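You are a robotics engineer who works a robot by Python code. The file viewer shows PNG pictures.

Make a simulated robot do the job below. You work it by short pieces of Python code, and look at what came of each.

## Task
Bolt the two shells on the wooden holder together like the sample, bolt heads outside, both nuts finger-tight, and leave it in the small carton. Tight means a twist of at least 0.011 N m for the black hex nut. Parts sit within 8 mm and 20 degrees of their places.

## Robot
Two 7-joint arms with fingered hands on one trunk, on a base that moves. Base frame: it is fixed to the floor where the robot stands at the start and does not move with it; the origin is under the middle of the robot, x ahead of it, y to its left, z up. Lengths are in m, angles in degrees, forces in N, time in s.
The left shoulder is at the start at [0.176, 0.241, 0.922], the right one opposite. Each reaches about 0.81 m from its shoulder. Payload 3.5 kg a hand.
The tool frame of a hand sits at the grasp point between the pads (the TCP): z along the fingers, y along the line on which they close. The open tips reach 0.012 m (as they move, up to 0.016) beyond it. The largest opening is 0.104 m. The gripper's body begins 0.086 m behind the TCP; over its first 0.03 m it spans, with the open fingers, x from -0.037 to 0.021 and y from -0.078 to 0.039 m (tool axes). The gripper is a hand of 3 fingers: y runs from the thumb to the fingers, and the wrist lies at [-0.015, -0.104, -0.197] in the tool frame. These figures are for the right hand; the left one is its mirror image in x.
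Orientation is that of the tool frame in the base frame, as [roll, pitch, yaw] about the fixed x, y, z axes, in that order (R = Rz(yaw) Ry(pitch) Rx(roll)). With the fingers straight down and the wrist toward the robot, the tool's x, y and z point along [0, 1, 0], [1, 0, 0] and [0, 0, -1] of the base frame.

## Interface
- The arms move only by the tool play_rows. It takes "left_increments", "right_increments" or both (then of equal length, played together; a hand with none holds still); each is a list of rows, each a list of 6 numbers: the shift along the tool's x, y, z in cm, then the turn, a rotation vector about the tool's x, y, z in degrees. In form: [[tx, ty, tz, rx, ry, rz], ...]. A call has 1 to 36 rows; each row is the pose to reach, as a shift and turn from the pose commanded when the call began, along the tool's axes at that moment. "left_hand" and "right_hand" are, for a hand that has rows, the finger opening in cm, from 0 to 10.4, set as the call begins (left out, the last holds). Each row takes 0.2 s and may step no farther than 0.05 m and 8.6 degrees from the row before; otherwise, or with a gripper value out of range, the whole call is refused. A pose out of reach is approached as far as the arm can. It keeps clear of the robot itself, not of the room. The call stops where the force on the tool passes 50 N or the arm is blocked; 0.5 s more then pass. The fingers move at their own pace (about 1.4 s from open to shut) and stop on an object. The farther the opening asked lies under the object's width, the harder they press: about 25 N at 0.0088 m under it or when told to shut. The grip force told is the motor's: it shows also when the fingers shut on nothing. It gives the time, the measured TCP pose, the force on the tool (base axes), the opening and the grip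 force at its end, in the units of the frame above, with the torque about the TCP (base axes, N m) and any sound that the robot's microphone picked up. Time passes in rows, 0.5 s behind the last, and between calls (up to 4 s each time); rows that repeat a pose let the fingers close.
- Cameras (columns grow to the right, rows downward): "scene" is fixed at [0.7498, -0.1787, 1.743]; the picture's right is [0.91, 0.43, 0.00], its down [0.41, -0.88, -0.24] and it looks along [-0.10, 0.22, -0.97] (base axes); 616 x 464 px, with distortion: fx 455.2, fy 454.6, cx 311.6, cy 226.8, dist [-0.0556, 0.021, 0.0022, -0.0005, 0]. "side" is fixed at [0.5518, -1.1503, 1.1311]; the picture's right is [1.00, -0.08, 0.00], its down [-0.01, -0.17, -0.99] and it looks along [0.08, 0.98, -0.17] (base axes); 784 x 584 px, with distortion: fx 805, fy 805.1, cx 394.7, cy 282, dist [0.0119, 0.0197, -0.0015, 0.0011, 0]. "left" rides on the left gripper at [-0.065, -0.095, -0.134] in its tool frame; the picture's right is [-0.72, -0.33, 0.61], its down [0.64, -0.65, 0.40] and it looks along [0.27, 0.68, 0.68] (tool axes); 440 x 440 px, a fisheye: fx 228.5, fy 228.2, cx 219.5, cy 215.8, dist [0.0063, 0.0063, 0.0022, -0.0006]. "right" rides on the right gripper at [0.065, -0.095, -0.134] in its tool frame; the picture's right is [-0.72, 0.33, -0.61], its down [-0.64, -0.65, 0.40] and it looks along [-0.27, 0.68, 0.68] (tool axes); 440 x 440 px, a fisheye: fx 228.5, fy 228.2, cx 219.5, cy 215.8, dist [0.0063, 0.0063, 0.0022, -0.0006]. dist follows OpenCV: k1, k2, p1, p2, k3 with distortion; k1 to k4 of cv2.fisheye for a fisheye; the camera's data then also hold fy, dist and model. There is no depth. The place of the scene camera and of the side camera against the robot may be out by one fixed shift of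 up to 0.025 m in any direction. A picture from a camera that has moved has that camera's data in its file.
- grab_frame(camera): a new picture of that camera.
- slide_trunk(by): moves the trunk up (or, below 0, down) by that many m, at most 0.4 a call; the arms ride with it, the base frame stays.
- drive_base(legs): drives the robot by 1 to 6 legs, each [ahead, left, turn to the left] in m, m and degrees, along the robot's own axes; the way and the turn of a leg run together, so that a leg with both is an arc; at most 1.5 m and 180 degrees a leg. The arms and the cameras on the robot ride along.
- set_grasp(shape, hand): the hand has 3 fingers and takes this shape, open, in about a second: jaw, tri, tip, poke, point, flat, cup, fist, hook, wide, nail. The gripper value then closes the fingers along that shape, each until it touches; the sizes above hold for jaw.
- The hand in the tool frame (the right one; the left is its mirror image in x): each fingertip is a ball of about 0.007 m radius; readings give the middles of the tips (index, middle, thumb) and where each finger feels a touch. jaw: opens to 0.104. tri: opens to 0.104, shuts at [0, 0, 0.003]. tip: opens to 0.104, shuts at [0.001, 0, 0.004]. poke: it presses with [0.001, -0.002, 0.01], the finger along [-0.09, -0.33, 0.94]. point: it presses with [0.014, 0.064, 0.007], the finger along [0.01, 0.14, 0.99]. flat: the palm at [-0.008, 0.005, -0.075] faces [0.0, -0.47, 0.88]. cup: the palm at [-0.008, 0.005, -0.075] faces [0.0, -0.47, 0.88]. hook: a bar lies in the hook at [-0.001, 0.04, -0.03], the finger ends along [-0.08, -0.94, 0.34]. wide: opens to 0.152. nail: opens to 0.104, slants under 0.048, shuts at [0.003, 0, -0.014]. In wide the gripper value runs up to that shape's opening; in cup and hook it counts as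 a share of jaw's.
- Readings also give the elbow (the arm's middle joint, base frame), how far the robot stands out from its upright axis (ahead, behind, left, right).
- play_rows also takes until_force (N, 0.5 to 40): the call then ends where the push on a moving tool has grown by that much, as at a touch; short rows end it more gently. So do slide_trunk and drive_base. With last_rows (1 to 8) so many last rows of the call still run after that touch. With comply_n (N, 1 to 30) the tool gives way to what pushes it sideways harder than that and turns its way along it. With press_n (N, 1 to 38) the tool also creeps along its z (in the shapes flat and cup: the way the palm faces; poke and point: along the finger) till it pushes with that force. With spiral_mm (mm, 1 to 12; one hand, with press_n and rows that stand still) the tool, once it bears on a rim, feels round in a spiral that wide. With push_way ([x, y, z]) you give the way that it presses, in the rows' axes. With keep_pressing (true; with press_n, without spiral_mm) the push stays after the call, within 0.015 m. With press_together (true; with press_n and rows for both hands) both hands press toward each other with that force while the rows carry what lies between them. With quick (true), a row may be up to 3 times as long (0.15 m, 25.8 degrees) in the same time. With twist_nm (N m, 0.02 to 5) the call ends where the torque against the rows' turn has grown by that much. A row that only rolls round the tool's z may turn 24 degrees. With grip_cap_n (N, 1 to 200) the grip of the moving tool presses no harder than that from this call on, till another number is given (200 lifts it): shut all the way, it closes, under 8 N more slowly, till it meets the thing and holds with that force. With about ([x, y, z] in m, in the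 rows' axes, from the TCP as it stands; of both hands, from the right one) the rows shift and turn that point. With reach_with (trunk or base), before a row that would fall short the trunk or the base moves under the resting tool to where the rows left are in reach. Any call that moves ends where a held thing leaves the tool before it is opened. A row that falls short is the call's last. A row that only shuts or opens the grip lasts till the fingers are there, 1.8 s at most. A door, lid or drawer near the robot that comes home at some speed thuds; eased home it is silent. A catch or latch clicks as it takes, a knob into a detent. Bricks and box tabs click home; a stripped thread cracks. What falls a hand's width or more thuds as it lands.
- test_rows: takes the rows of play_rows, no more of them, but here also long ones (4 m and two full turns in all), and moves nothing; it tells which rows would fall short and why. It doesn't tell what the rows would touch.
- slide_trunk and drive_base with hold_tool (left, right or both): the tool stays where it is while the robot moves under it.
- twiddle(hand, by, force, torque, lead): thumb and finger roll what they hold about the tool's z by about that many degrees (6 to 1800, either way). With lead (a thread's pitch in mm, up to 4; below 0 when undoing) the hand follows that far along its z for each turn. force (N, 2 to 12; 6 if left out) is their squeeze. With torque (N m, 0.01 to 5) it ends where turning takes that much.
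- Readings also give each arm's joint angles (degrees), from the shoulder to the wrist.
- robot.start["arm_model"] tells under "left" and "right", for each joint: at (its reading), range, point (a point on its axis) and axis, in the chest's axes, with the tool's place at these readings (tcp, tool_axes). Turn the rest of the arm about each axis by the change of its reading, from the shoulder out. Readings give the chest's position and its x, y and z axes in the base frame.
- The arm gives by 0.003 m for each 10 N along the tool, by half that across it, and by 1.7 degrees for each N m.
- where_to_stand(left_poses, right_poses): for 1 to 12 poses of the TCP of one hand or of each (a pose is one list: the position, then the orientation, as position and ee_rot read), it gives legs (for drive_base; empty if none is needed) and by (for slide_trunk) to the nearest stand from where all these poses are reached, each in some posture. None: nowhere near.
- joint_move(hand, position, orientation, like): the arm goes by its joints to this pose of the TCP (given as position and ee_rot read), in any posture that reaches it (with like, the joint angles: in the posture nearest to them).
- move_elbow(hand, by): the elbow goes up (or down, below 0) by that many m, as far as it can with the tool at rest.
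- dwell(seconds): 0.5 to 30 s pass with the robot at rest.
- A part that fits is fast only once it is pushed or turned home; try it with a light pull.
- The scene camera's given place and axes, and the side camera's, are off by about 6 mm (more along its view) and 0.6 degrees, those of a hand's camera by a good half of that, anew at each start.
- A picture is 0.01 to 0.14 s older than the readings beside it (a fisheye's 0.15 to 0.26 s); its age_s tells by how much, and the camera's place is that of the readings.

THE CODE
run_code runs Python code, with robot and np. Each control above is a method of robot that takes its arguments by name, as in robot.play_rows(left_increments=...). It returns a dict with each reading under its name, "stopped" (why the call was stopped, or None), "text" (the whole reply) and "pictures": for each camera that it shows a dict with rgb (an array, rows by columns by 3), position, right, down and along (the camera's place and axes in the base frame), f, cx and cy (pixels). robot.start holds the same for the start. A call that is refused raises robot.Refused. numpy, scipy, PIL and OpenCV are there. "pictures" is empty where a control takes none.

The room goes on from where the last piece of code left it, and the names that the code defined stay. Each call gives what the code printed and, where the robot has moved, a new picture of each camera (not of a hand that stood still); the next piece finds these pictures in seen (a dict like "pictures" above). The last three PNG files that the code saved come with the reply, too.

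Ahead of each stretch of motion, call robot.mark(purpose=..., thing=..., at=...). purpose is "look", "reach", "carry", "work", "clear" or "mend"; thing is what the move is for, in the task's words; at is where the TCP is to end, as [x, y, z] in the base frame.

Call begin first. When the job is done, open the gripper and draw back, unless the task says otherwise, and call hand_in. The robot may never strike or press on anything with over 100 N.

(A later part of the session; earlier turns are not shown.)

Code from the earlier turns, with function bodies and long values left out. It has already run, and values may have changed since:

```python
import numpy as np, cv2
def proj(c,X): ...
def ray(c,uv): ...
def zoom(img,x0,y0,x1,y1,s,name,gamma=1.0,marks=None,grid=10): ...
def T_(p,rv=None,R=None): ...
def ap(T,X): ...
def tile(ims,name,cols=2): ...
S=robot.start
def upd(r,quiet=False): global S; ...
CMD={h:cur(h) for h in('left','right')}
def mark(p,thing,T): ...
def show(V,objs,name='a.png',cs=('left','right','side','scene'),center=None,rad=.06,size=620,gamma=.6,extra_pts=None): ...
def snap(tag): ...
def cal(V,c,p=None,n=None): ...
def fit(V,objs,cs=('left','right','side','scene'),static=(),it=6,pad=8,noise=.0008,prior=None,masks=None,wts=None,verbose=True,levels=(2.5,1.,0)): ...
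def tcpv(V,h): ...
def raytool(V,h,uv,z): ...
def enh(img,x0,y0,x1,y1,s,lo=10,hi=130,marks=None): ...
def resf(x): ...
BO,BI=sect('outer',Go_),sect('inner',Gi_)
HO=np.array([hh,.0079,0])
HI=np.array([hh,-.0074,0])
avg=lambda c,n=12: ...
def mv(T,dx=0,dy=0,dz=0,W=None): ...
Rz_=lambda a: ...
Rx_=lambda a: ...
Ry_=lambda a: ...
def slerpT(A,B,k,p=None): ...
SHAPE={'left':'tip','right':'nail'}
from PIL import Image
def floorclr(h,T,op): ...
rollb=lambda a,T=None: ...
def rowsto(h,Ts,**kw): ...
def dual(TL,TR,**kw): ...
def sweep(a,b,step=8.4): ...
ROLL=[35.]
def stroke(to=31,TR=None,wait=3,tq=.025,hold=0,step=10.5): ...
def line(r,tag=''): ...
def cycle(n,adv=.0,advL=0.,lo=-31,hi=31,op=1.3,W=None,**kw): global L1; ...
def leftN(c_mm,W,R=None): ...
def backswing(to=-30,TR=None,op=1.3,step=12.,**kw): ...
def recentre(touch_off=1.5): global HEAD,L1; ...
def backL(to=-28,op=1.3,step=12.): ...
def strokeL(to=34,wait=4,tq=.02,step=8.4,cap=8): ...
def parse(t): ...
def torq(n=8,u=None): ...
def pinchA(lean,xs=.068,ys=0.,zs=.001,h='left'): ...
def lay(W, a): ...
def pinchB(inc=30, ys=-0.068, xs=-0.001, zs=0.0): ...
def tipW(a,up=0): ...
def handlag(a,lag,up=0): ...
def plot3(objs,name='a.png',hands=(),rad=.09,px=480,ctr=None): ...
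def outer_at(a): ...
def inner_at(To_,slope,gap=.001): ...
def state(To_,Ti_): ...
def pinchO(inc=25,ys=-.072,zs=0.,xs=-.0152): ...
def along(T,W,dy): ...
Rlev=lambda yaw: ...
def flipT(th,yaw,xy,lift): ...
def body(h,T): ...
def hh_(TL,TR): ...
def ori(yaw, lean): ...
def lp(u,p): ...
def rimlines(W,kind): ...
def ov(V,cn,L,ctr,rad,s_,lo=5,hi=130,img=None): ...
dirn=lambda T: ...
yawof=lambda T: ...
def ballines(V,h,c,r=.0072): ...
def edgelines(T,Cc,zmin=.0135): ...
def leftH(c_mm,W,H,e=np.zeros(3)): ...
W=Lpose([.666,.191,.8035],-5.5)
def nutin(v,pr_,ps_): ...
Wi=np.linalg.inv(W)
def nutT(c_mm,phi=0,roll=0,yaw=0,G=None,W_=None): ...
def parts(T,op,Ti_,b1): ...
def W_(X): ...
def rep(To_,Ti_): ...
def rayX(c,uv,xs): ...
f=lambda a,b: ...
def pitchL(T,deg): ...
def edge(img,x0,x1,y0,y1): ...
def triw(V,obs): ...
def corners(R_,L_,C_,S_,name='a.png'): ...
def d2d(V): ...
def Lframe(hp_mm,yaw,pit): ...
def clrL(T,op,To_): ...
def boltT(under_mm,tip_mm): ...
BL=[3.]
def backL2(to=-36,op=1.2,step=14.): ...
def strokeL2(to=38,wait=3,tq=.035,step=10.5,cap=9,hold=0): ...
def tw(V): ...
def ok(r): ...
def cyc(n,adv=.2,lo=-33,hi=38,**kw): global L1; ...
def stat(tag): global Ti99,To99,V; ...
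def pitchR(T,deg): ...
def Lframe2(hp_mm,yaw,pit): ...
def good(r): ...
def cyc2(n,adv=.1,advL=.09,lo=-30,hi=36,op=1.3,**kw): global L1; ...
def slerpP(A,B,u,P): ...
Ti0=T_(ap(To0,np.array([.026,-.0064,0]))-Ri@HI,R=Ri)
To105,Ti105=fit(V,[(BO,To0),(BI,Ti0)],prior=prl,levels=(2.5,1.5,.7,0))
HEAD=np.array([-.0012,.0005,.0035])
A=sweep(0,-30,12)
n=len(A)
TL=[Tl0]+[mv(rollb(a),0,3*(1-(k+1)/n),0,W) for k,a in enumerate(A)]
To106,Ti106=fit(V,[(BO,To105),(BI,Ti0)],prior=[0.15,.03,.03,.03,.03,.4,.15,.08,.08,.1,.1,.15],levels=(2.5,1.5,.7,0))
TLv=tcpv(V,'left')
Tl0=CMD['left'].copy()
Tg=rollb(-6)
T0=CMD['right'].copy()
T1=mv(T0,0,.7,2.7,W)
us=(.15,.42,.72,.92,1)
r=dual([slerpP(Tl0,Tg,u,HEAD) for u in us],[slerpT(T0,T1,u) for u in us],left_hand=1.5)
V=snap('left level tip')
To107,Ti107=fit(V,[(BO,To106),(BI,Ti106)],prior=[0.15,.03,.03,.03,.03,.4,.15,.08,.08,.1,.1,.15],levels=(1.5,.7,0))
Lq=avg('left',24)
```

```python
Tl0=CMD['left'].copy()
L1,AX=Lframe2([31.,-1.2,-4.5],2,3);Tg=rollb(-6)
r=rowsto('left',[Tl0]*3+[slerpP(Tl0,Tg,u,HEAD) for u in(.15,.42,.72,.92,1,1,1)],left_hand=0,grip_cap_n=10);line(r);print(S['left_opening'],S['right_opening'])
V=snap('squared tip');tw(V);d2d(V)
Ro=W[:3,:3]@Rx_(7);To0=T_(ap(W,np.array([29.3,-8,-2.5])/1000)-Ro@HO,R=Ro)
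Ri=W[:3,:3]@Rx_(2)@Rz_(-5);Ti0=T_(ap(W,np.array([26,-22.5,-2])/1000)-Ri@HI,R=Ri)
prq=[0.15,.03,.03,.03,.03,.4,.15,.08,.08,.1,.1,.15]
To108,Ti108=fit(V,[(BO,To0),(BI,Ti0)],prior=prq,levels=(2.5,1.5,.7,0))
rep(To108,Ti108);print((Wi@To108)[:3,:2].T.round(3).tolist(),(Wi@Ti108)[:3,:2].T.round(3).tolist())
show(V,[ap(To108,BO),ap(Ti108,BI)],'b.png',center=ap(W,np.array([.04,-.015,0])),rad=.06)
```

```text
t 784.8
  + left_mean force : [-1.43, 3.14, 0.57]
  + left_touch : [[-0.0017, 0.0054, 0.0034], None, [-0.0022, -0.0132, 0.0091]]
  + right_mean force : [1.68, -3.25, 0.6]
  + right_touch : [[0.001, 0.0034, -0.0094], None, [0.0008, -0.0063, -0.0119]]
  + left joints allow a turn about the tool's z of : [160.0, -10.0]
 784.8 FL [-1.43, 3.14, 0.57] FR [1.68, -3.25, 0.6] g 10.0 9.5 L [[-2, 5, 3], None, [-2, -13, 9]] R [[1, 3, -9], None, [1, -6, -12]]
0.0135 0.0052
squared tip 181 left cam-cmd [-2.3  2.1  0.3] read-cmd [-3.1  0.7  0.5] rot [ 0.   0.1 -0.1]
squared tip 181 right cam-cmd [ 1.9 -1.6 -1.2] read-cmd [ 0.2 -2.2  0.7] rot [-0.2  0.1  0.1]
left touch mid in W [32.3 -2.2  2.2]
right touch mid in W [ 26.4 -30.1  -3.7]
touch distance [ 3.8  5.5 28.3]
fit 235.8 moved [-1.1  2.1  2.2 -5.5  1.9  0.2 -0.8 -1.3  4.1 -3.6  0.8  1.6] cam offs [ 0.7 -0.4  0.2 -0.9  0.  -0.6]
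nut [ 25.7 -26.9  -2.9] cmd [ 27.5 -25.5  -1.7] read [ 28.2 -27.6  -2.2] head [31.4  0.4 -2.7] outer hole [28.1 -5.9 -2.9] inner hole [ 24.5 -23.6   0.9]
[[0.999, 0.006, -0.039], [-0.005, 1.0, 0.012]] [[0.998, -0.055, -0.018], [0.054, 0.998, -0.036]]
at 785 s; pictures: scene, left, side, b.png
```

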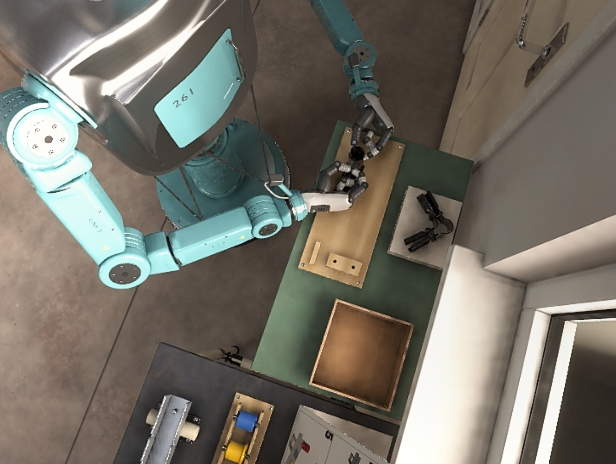

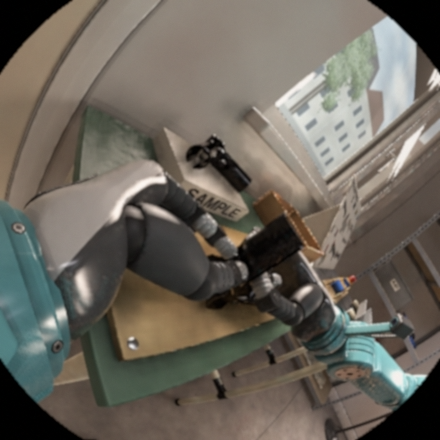

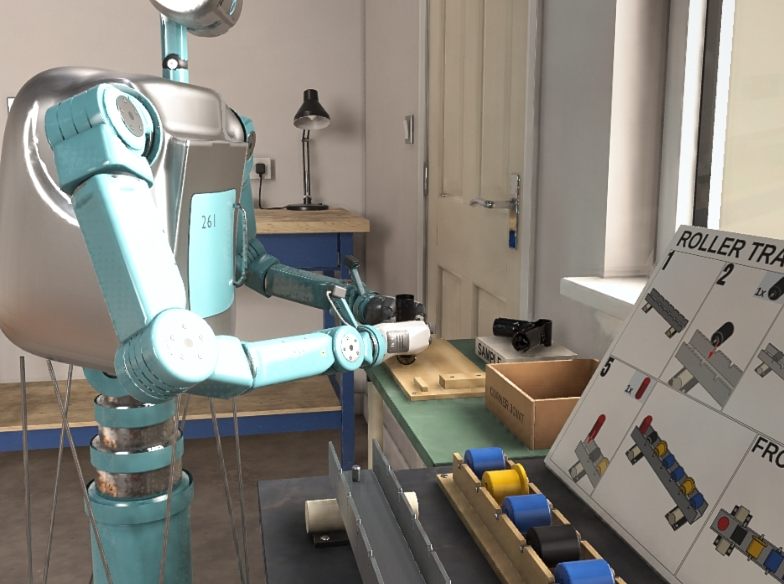

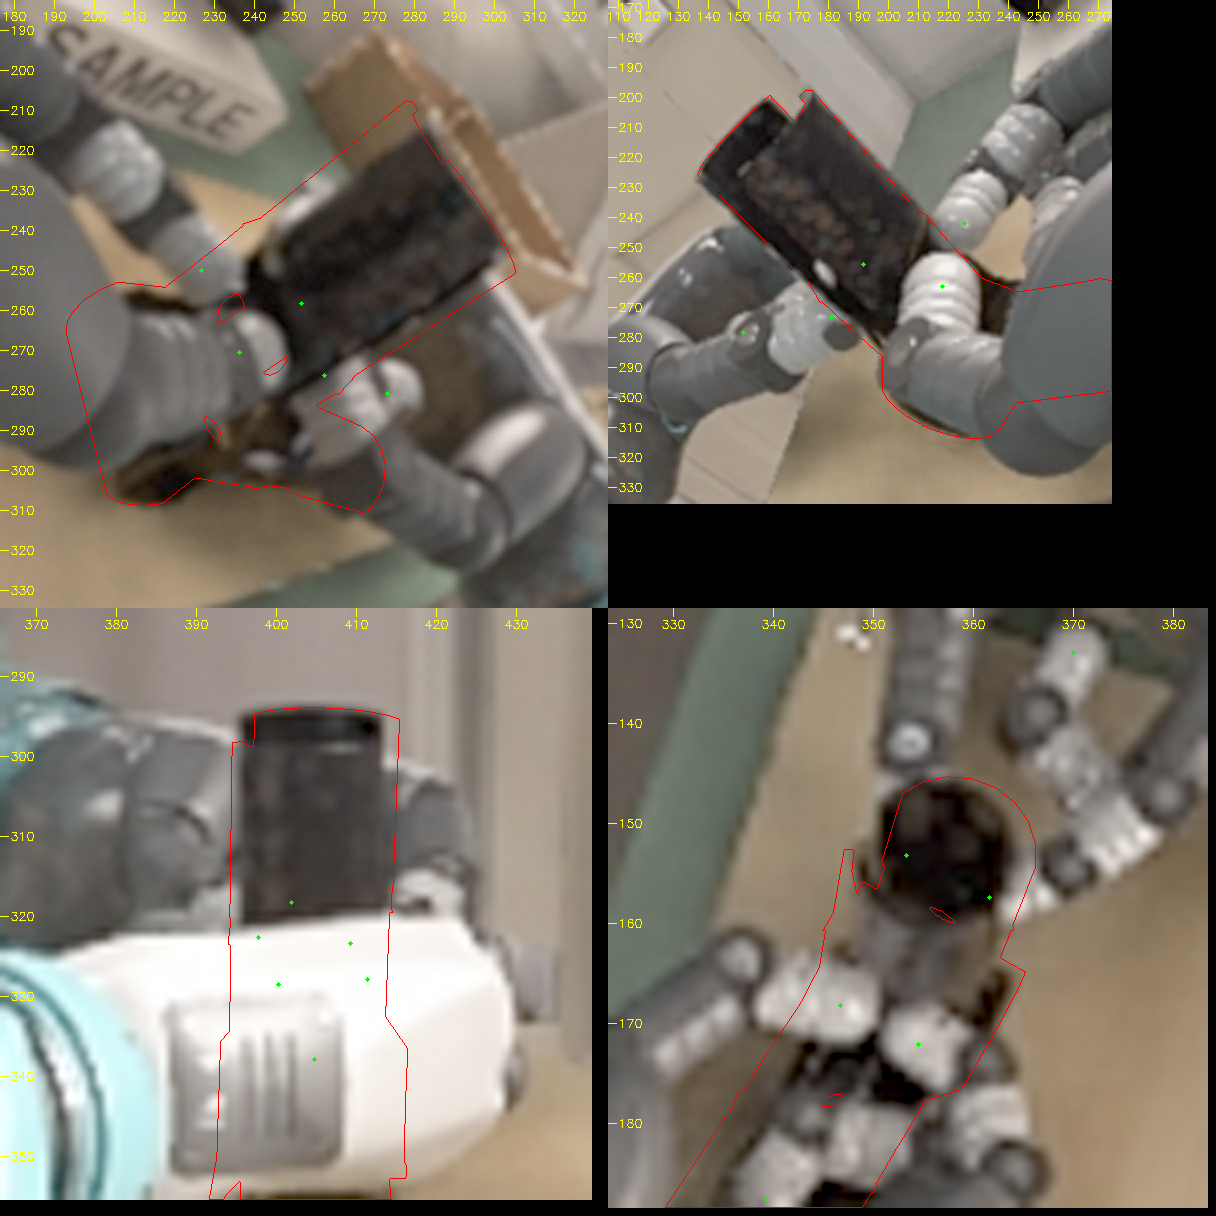

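```python
def mk(hole,H,yaw,pit,roll=0):
    R=W[:3,:3]@Rx_(yaw)@Rz_(-pit)@Ry_(roll);return T_(ap(W,np.array(hole)/1000)-R@H,R=R)
def pose(T,H):
    R=(Wi@T)[:3,:3];return W_(ap(T,H)).tolist(),'yaw %.1f pitch %.1f lean %.1f'%(np.degrees(R[2,1]),-np.degrees(R[1,0]),np.degrees(R[2,0]))
out=[]
for yo,yi in((8,6),(4,2),(10,10)):
    a,b=fit(V,[(BO,mk([29.3,-8.5,-.5],HO,yo,1)),(BI,mk([27,-19,-1.5],HI,yi,3))],prior=prq,levels=(1.5,.7,0));out.append((a,b))
    print(pose(a,HO),pose(b,HI))
To108,Ti108=out[0]
show(V,[ap(To108,BO),ap(Ti108,BI)],'b.png',center=ap(W,np.array([.04,-.015,0])),rad=.06)
print('thumb touch in outer',(ap(np.linalg.inv(To108)@tcpv(V,'left'),np.array([S['left_touch'][2],S['left_touch'][0],S['left_fingertips'][2],S['left_fingertips'][0]]))*1000).round(1))
P=BO*1000
for b_ in P:
    if b_[:,0].max()>15 and b_[:,0].min()<40 and b_[:,1].max()>0 and b_[:,2].max()>8:print(b_.min(0).round(1),b_.max(0).round(1))
```

```text
fit 226.1 moved [-0.6  1.9  0.7 -6.2  1.   0.5 -1.8 -2.9  4.7 -7.5  1.7  0.5] cam offs [ 1.  -0.3  0.2 -0.9  0.4 -0.2]
([28.5, -6.4, -2.3], 'yaw 0.9 pitch 0.4 lean -1.3') ([24.8, -22.1, 0.3], 'yaw -2.6 pitch 2.3 lean -2.3')
fit 214.3 moved [-0.5  1.4 -0.4 -2.8  1.   0.5 -1.8 -3.4  3.4 -4.2  1.7  0.6] cam offs [ 0.9 -0.3  0.3 -0.8  0.3 -0.3]
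([28.6, -6.8, -2.3], 'yaw 0.8 pitch 0.3 lean -1.2') ([24.8, -22.4, 0.2], 'yaw -2.8 pitch 2.3 lean -2.1')
fit 248.6 moved [ -0.4   2.9   2.  -10.7   1.7   1.1  -2.2  -2.1  -1.2  -1.6   0.1   0.5] cam offs [ 0.5 -0.1 -0.1 -1.4 -0.  -0.2]
([28.4, -5.3, -2.8], 'yaw -2.3 pitch -0.4 lean -2.0') ([24.5, -20.6, -3.5], 'yaw 8.1 pitch 2.4 lean -0.6')
thumb touch in outer [[33.2  9.  13.2]
 [31.4 15.1 -5.2]
 [31.  15.2 11.6]
 [29.9 16.3 -8.1]]
[38.3  7.3  3.5] [44.8 15.1  9. ]
[38.5  7.1  7. ] [44.6 13.1 12.5]
[38.9  4.1 10.5] [44.2  9.9 15.4]
[31.7  6.9  1.6] [39.   8.9 10.3]
[31.1  6.9  3. ] [39.   8.9 14.8]
[30.3  6.9  3.4] [39.   8.9 14.8]
[28.7  6.9  3.9] [34.8  8.9 14.8]
[22.6  6.9  3.9] [28.7  8.9 14.8]
[16.   6.9  3.2] [27.1  8.9 14.8]
[16.   6.9  3. ] [26.   8.9 14.8]
[16.   6.9  1.6] [25.7  8.9 12.7]
[  7.5   7.1 -20. ] [16.5 13.8 20. ]
at 785 s; pictures: b.png
```

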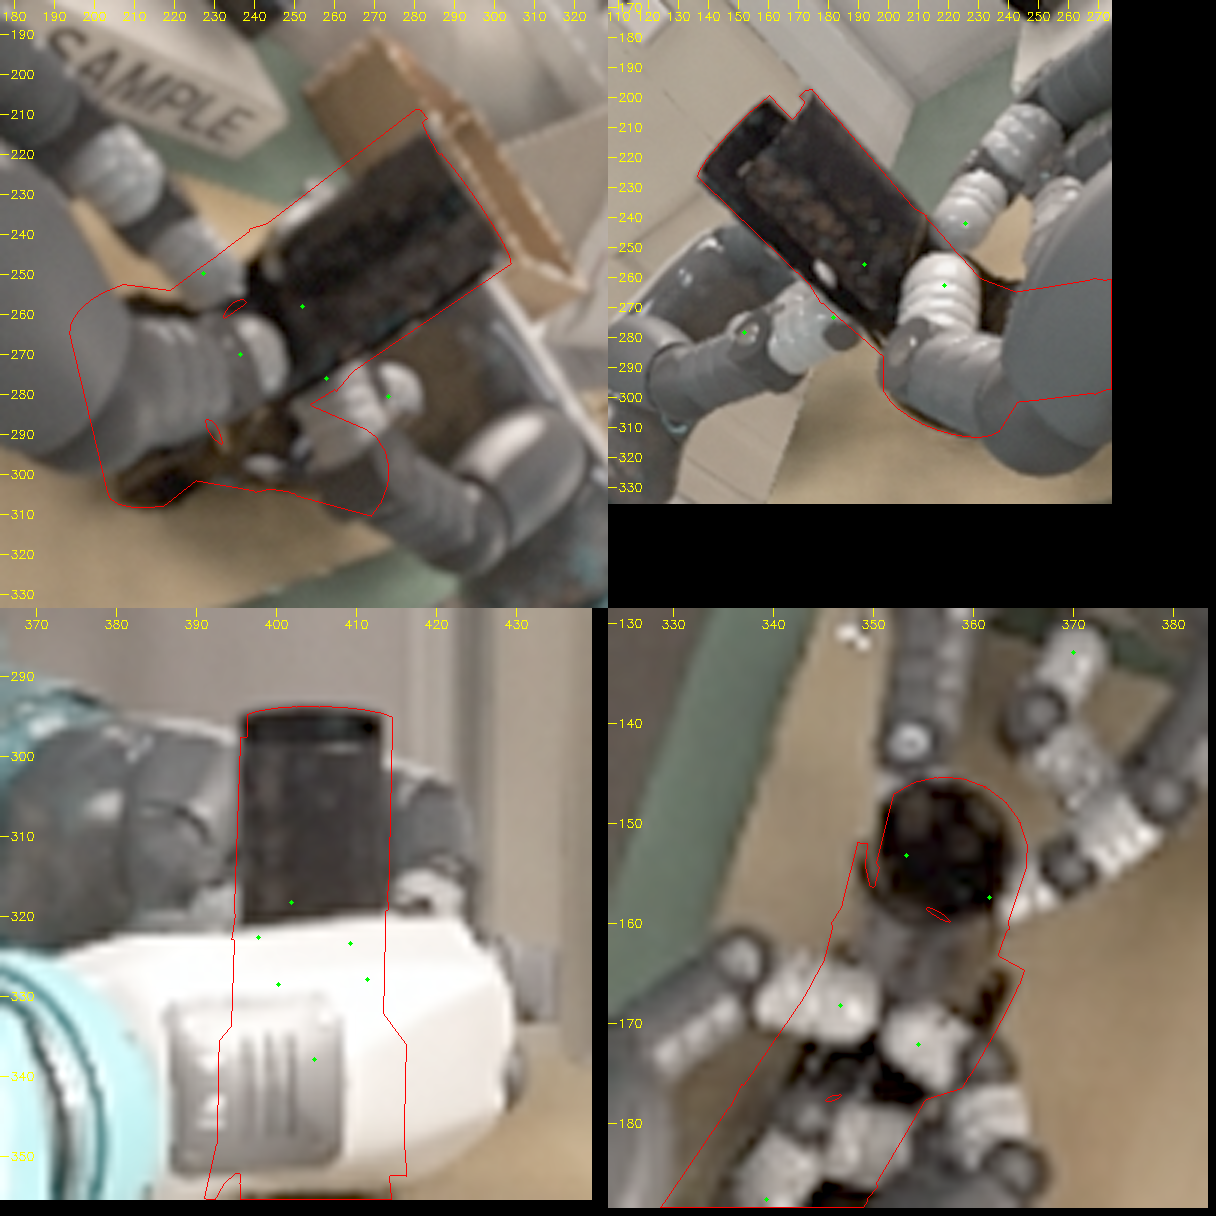

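```python
L1,AX=Lframe2([31.,-.7,-3.],3,3);Tg=rollb(-6);Tl0=CMD['left'].copy()
T0=CMD['right'].copy();T1=mv(T0,.8,2.,0,W)
us=(0,.4,.8,1)
r=dual([slerpP(Tl0,Tg,u,HEAD) for u in us],[slerpT(T0,T1,u) for u in us],left_hand=1.55);line(r);print(S['left_opening'],S['right_opening'])
Lq=avg('left',16);Image.fromarray(enh(Lq,205,230,265,290,12,3,100)).save('a.png')
V=snap('fed');tw(V);rep(To108,Ti108);print(S['left_fingertips'])
```

```text
786.1 FL [0.7, 3.0, -0.3] FR [-0.5, -3.7, 0.0] g 0.0 8.5 L [[-3, 7, 8], None, [0, -10, 7]] R [[2, 4, -11], None, [0, -5, -11]]
0.015 0.004
fed 182 left cam-cmd [ 0.1  2.6 -0.1] read-cmd [-1.2  1.4 -0.8] rot [-0.1  0.2 -0.1]
fed 182 right cam-cmd [-0.9 -1.7 -0.9] read-cmd [ 1.  -0.9  0.1] rot [-0.1  0.1 -0. ]
left touch mid in W [31.  -1.9 -1.3]
right touch mid in W [ 27.3 -29.   -1.9]
nut [ 27.4 -25.2  -1. ] cmd [ 28.3 -23.5  -1.7] read [ 28.4 -24.2  -2.8] head [30.9  1.9 -2.9] outer hole [28.5 -6.4 -2.3] inner hole [ 24.8 -22.1   0.3]
[[-0.0016, 0.0089, 0.002], [0.0076, -0.0017, -0.0578], [-0.0002, -0.0129, 0.0025]]
at 786 s; pictures: scene, side, a.png
```

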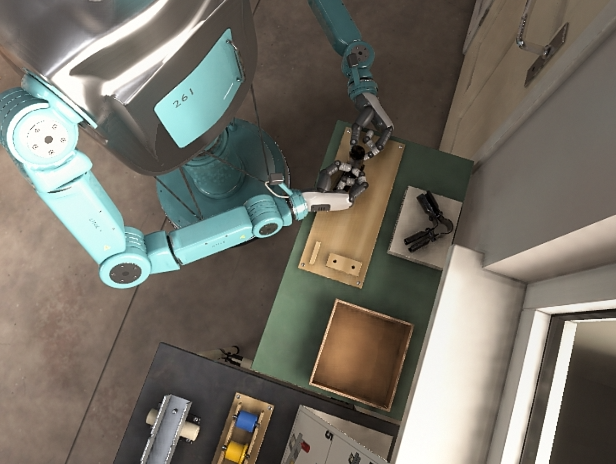

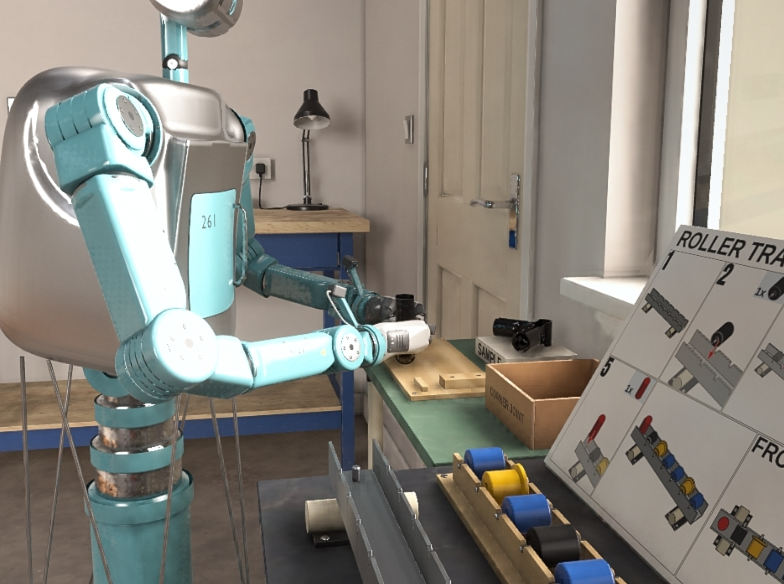

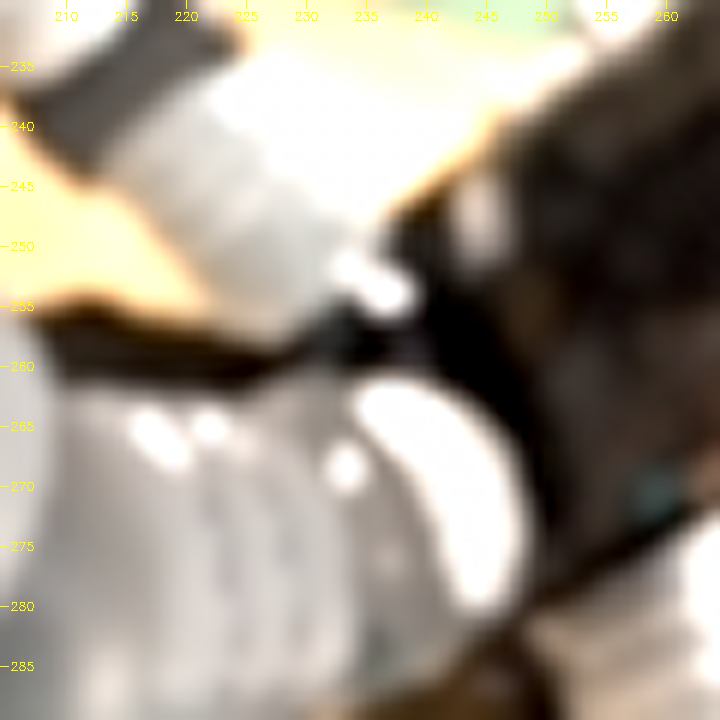

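```python
Rq=avg('right',16);Lq=avg('left',16);Cq=avg('scene',16);Sq=avg('side',16)
tile([zoom(Rq,128,185,188,245,11,None,.55),zoom(Lq,255,195,325,265,9,None,.55),zoom(Cq,340,138,372,170,20,None,.5),zoom(Sq,388,288,420,320,20,None,.55)],'a.png',2)
tile([enh(Lq,190,250,290,330,9,3,150),zoom(Sq,385,345,435,375,18,None,.6)],'b.png',2)
```

```text
at 786 s; pictures: a.png, b.png
```

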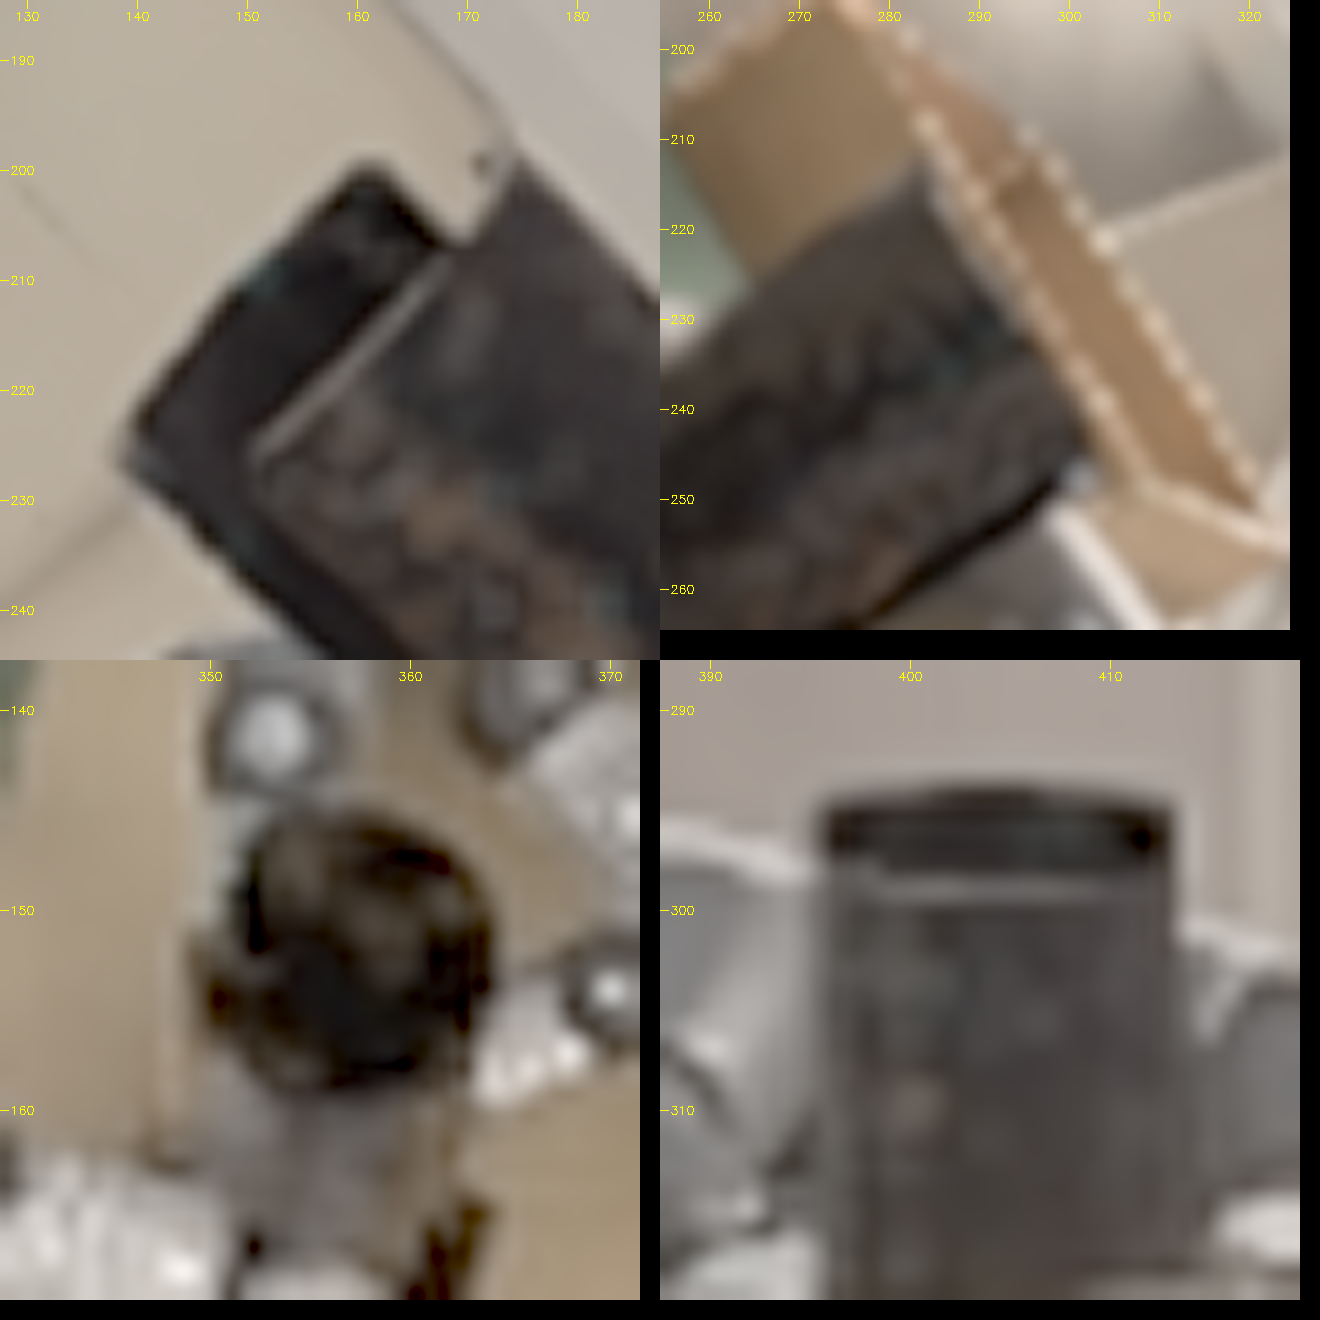

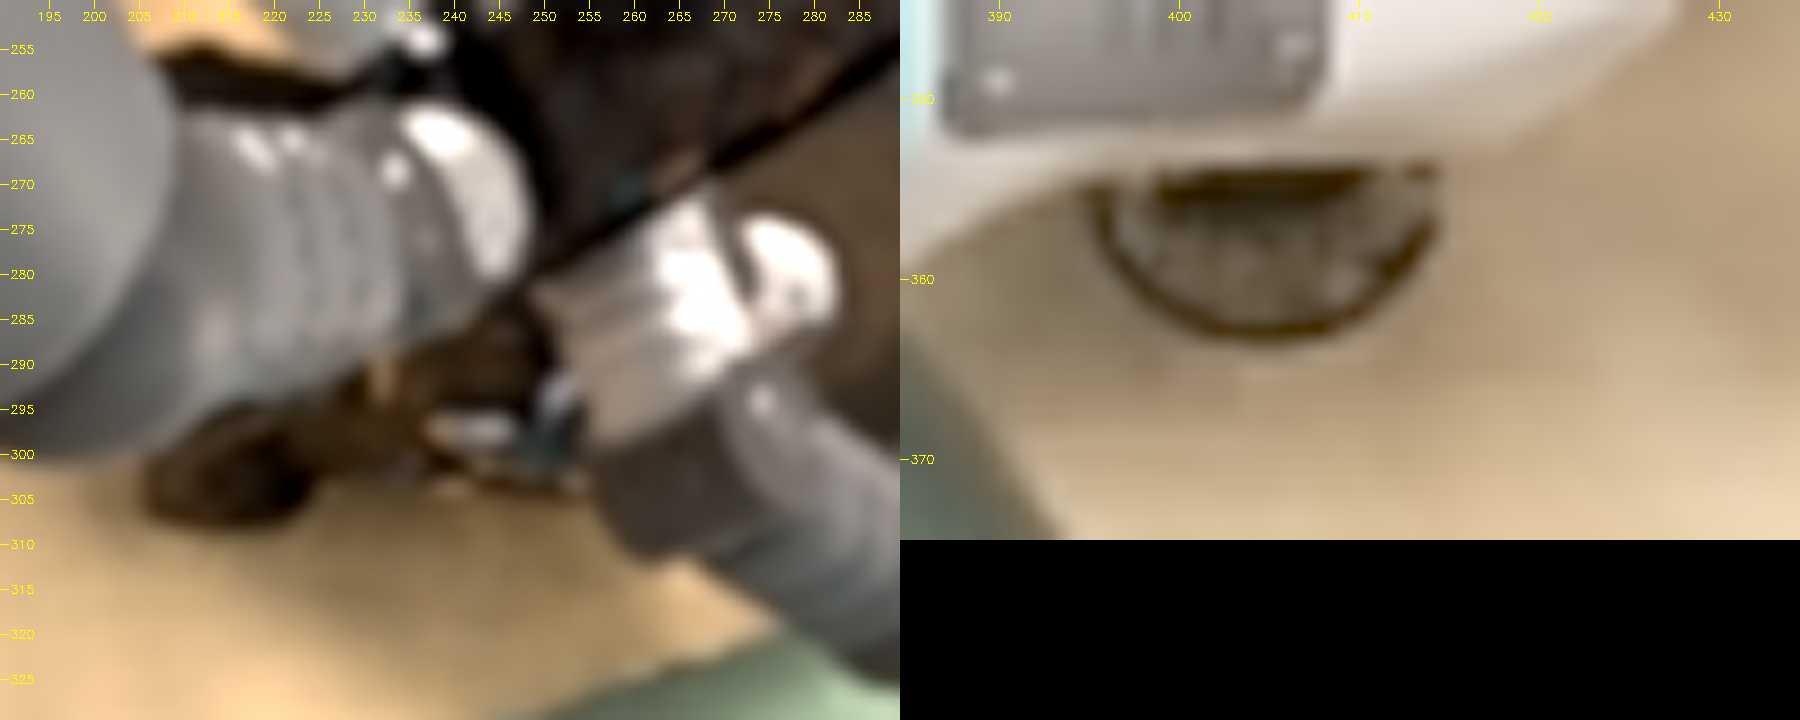

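```python
for nm,obs in(('outer near',[('right',(138.3,226.3)),('side',(395.7,294.9)),('scene',(351.3,149.3))]),
              ('outer far',[('right',(161,199.3)),('side',(412.8,294.7)),('left',(284,212.3)),('scene',(363.7,154.5))]),
              ('inner near',[('right',(150.8,225.5)),('side',(395.7,297.8)),('scene',(349.7,152)),('left',(301.3,247.5))]),
              ('inner far',[('right',(172,198.7)),('side',(412.8,298))])):
    print(nm,*triw(V,obs))
print('outer leg A end bottom',[W_(ray(cal(V,'side'),np.array([405,363.3]))[0]+t*ray(cal(V,'side'),np.array([405,363.3]))[1]) for t in(1.29,1.3,1.31)])
print('model',proj(cal(V,'side'),ap(mk([29.3,-6,-.5],HO,3,0),np.array([-.0162,-.0813,0]))))
```

```text
outer near [ 82.1 -12.9  12.9] [ 2.4 -1.   0.2 -0.2 -1.2 -2.4]
outer far [ 81.3  -9.9 -16.1] [ 1.   0.4  0.4  0.4  1.3  0.3  0.7 -1. ]
inner near [ 77.7 -18.9  12.1] [ 0.7  0.3  0.9  0.3 -0.5 -0.9  0.6 -0.2]
inner far [ 77.9 -19.  -15.7] [ 0.1  0.1  0.  -0.2]
outer leg A end bottom [array([-13.7, -98.1,  -2.5]), array([-16.3, -88.4,  -2.5]), array([-18.8, -78.8,  -2.5])]
model [[406.65331876 363.98340626]]
at 786 s; pictures: none, as the robot has not moved
```

```python
Tl0=CMD['left'].copy();Tb=mv(Tl0,0,6.5,0,W);T0=CMD['right'].copy();T1=mv(T0,0,-1.5,0,W)
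mark('mend','head of bolt 2: back to the nail pinch',Tb)
us=(.25,.6,.9,1)
r=dual([slerpT(Tl0,Tb,u) for u in us],[slerpT(T0,T1,u) for u in us]);line(r);print(S['right_opening'])
if not r['stopped']:
    r=upd(robot.set_grasp(shape='nail',hand='left'),True);SHAPE['left']='nail';print(r['t'],r['stopped'],S['left_fingertips'],S['right_opening'],r.get('right_touch'))
V=snap('left nail again');tw(V)
Lq=avg('left',24);Image.fromarray(enh(Lq,205,230,265,290,12,3,100)).save('a.png')
```

```text
787.4 FL [0.2, -0.7, 1.0] FR [-1.2, -0.6, 0.9] g 0.0 3.7 L None R [[3, 3, -11], None, [1, -6, -12]]
0.0025
788.3 None [[0.0005, 0.0565, 0.0028], [0.0087, -0.0035, -0.0474], [0.0, -0.0589, 0.0025]] 0.0025 [[0.0026, 0.0032, -0.011], None, [0.0013, -0.0064, -0.0116]]
left nail again 183 left cam-cmd [ 0.1  1.4 -0.5] read-cmd [-2.   0.5 -0. ] rot [-0.   0.  -0.1]
left nail again 183 right cam-cmd [ 1.2  0.3 -1. ] read-cmd [-0.5 -1.2 -0.2] rot [-0.2  0.2  0. ]
left touch mid in W [30.6  3.4 -1.3]
right touch mid in W [ 28.6 -28.3  -2.7]
at 792 s; pictures: scene, left, side, a.png
```

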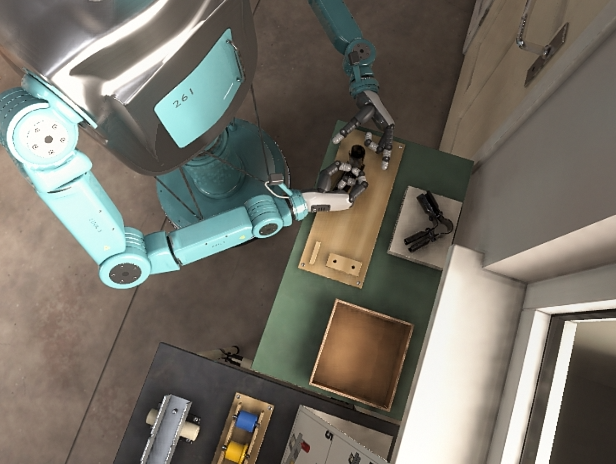

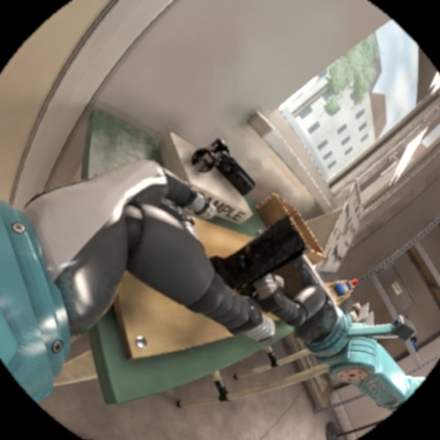

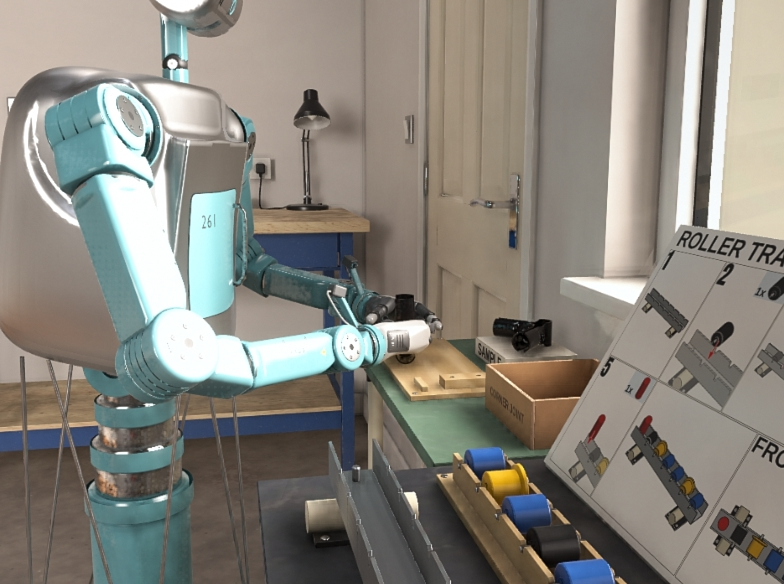

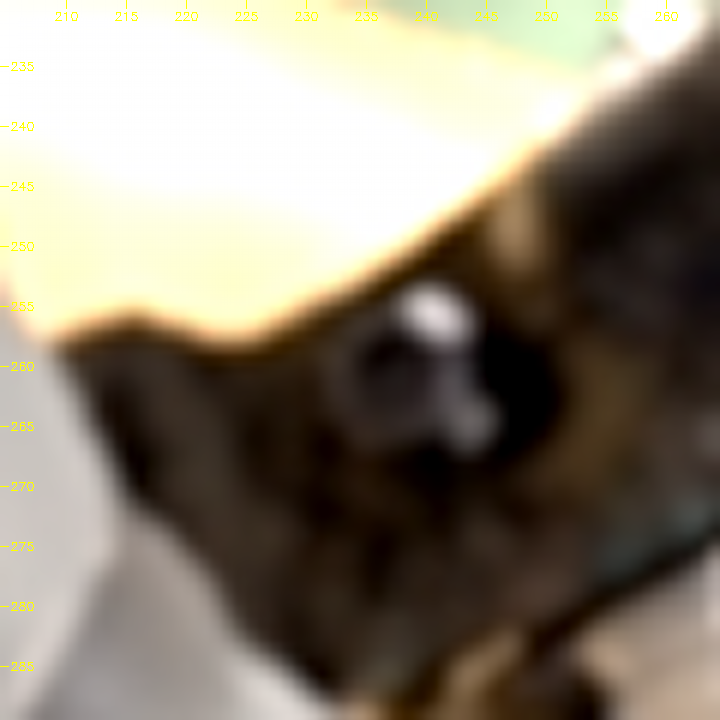

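```python
msk={'left':[(245,180,340,235),(296,180,340,275)]}
for yo,yi in((5,2),(0,0)):
    a,b=fit(V,[(BO,mk([29.3,-6.5,-.5],HO,yo,1)),(BI,mk([26.5,-21,-1.5],HI,yi,2))],prior=prq,levels=(1.5,.7,0),masks=msk);print(pose(a,HO),pose(b,HI))
To109,Ti109=a,b
TLv=tcpv(V,'left')
for z in(3,5,7,9,11):
    p=raytool(V,'left',np.array([237.4,260.8]),z);print(z,p,W_(ap(TLv,p/1000)),(ap(np.linalg.inv(To109)@TLv,p/1000)*1000).round(1))
tw(V)
show(V,[ap(To109,BO),ap(Ti109,BI)],'b.png',center=ap(W,np.array([.04,-.015,0])),rad=.06)
```

```text
fit 212.6 moved [ 0.3 -0.5  0.6 -3.2 -0.2  0.7 -0.4 -1.1  4.4 -2.8 -0.1  0.3] cam offs [ 0.   0.3 -0.1 -0.7  0.1 -0.1]
([29.3, -6.8, -1.2], 'yaw 1.4 pitch 0.2 lean 0.2') ([26.0, -22.2, 2.0], 'yaw -1.2 pitch 1.6 lean -0.0')
fit 216.5 moved [ 0.2 -0.5 -1.3  1.  -0.2  0.7 -0.4 -0.3  3.2 -2.5  0.3  1.1] cam offs [ 0.1  0.3 -0.1 -0.6  0.1 -0.1]
([29.3, -6.8, -1.3], 'yaw 1.1 pitch 0.2 lean 0.2') ([25.7, -21.2, 0.9], 'yaw -2.8 pitch 0.7 lean -0.3')
3 [-3.7 -5.5  3. ] [33.6  7.6  2.7] [33.  22.3  3.8]
5 [-2.9 -4.2  5. ] [32.5  5.7  1.4] [31.9 20.4  2.5]
7 [-2.  -2.9  7. ] [31.4  3.8  0.2] [30.8 18.5  1.2]
9 [-1.2 -1.6  9. ] [30.4  1.9 -1.2] [29.8 16.6 -0. ]
11 [-0.3 -0.3 11. ] [29.2  0.1 -2.4] [28.6 14.7 -1.3]
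left touch mid in W [30.6  3.7 -1.4]
right touch mid in W [ 28.5 -28.3  -2.1]
at 792 s; pictures: b.png
```

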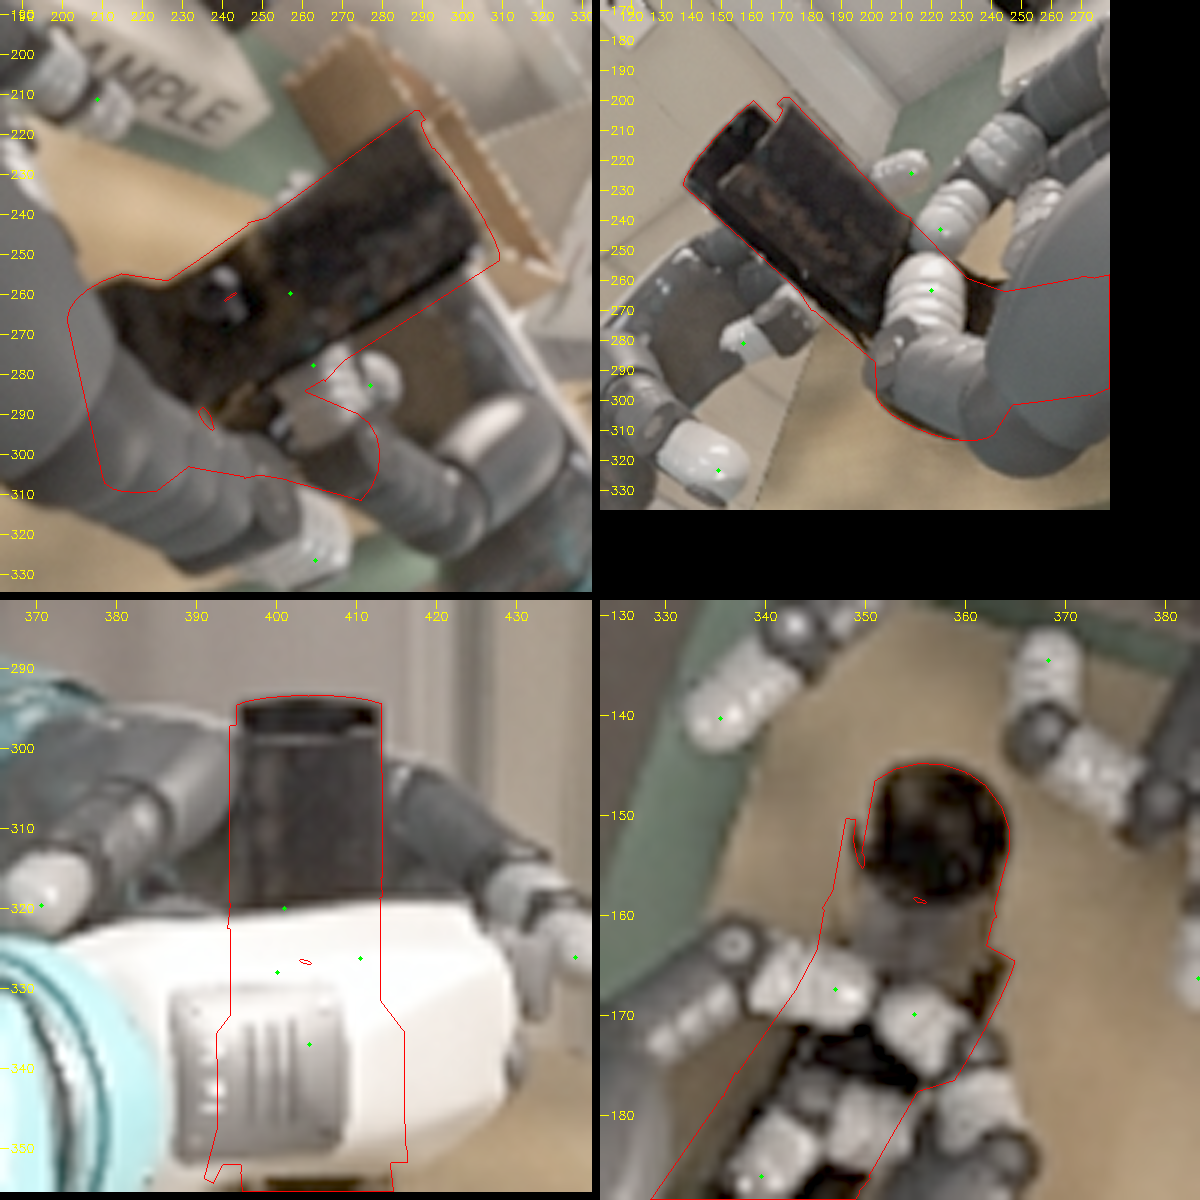

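```python
HEAD=np.array([-.0036,-.0016,-.0074])
L1,AX=Lframe2([30.7,-1.2,-1.7],1,2);BL[0]=.8
Tg=mv(rollb(-26),BL[0],0,0,W);Tl0=CMD['left'].copy()
print(clrL(Tg,11.5,To109),clrL(rollb(33),3.5,To109),floorclr('left',Tg,11.5),floorclr('left',rollb(33),3.5))
def blend(A,B,ur,up):
    T=slerpT(A,B,ur);p=ap(A,HEAD)*(1-up)+ap(B,HEAD)*up;return T_(p-T[:3,:3]@HEAD,R=T[:3,:3])
rows=[blend(Tl0,Tg,a,b) for a,b in zip((.05,.15,.3,.45,.6,.75,.87,.95,1,1),(.02,.08,.16,.26,.38,.52,.68,.84,.95,1))]
mark('reach','head of bolt 2',Tg)
r=rowsto('left',rows,left_hand=1.15);ROLL[0]=-26;line(r);print(S['right_opening'])
V=snap('nail over head');rep(To109,Ti109)
Lq=avg('left',24);Image.fromarray(enh(Lq,202,230,250,278,14,3,80)).save('a.png')
print(proj(cal(V,'left'),ap(tcpv(V,'left'),HEAD+[0,0,-.003])))
```

```text
[3.9, 2.5, 13.7] [2.7, 3.6, 19.7] 10.0 16.7
t 794.6
  + right_touch : [[0.003, 0.0023, -0.0111], None, [0.0012, -0.0058, -0.0129]]
  + left joints allow a turn about the tool's z of : [0.0, 0.0]
 794.6 FL [-0.6, 0.5, 0.1] FR [0.6, -0.5, 1.0] g 0.1 4.2 L None R [[3, 2, -11], None, [1, -6, -13]]
0.0015
nail over head 184 left cam-cmd [-1.2  1.2 -0. ] read-cmd [-1.4  1.1  0.3] rot [-0.2  0.2  0.1]
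nail over head 184 right cam-cmd [ 1.5  0.2 -1. ] read-cmd [-0.2 -1.4 -0.2] rot [-0.2  0.2  0.1]
nut [ 27.3 -24.7  -3.1] cmd [ 28.3 -25.   -1.7] read [ 28.1 -26.4  -1.7] head [31.5 -0.1 -0.4] outer hole [29.3 -6.8 -1.3] inner hole [ 25.7 -21.2   0.9]
[[224.88537312 251.90130447]]
at 795 s; pictures: scene, left, side, a.png
```

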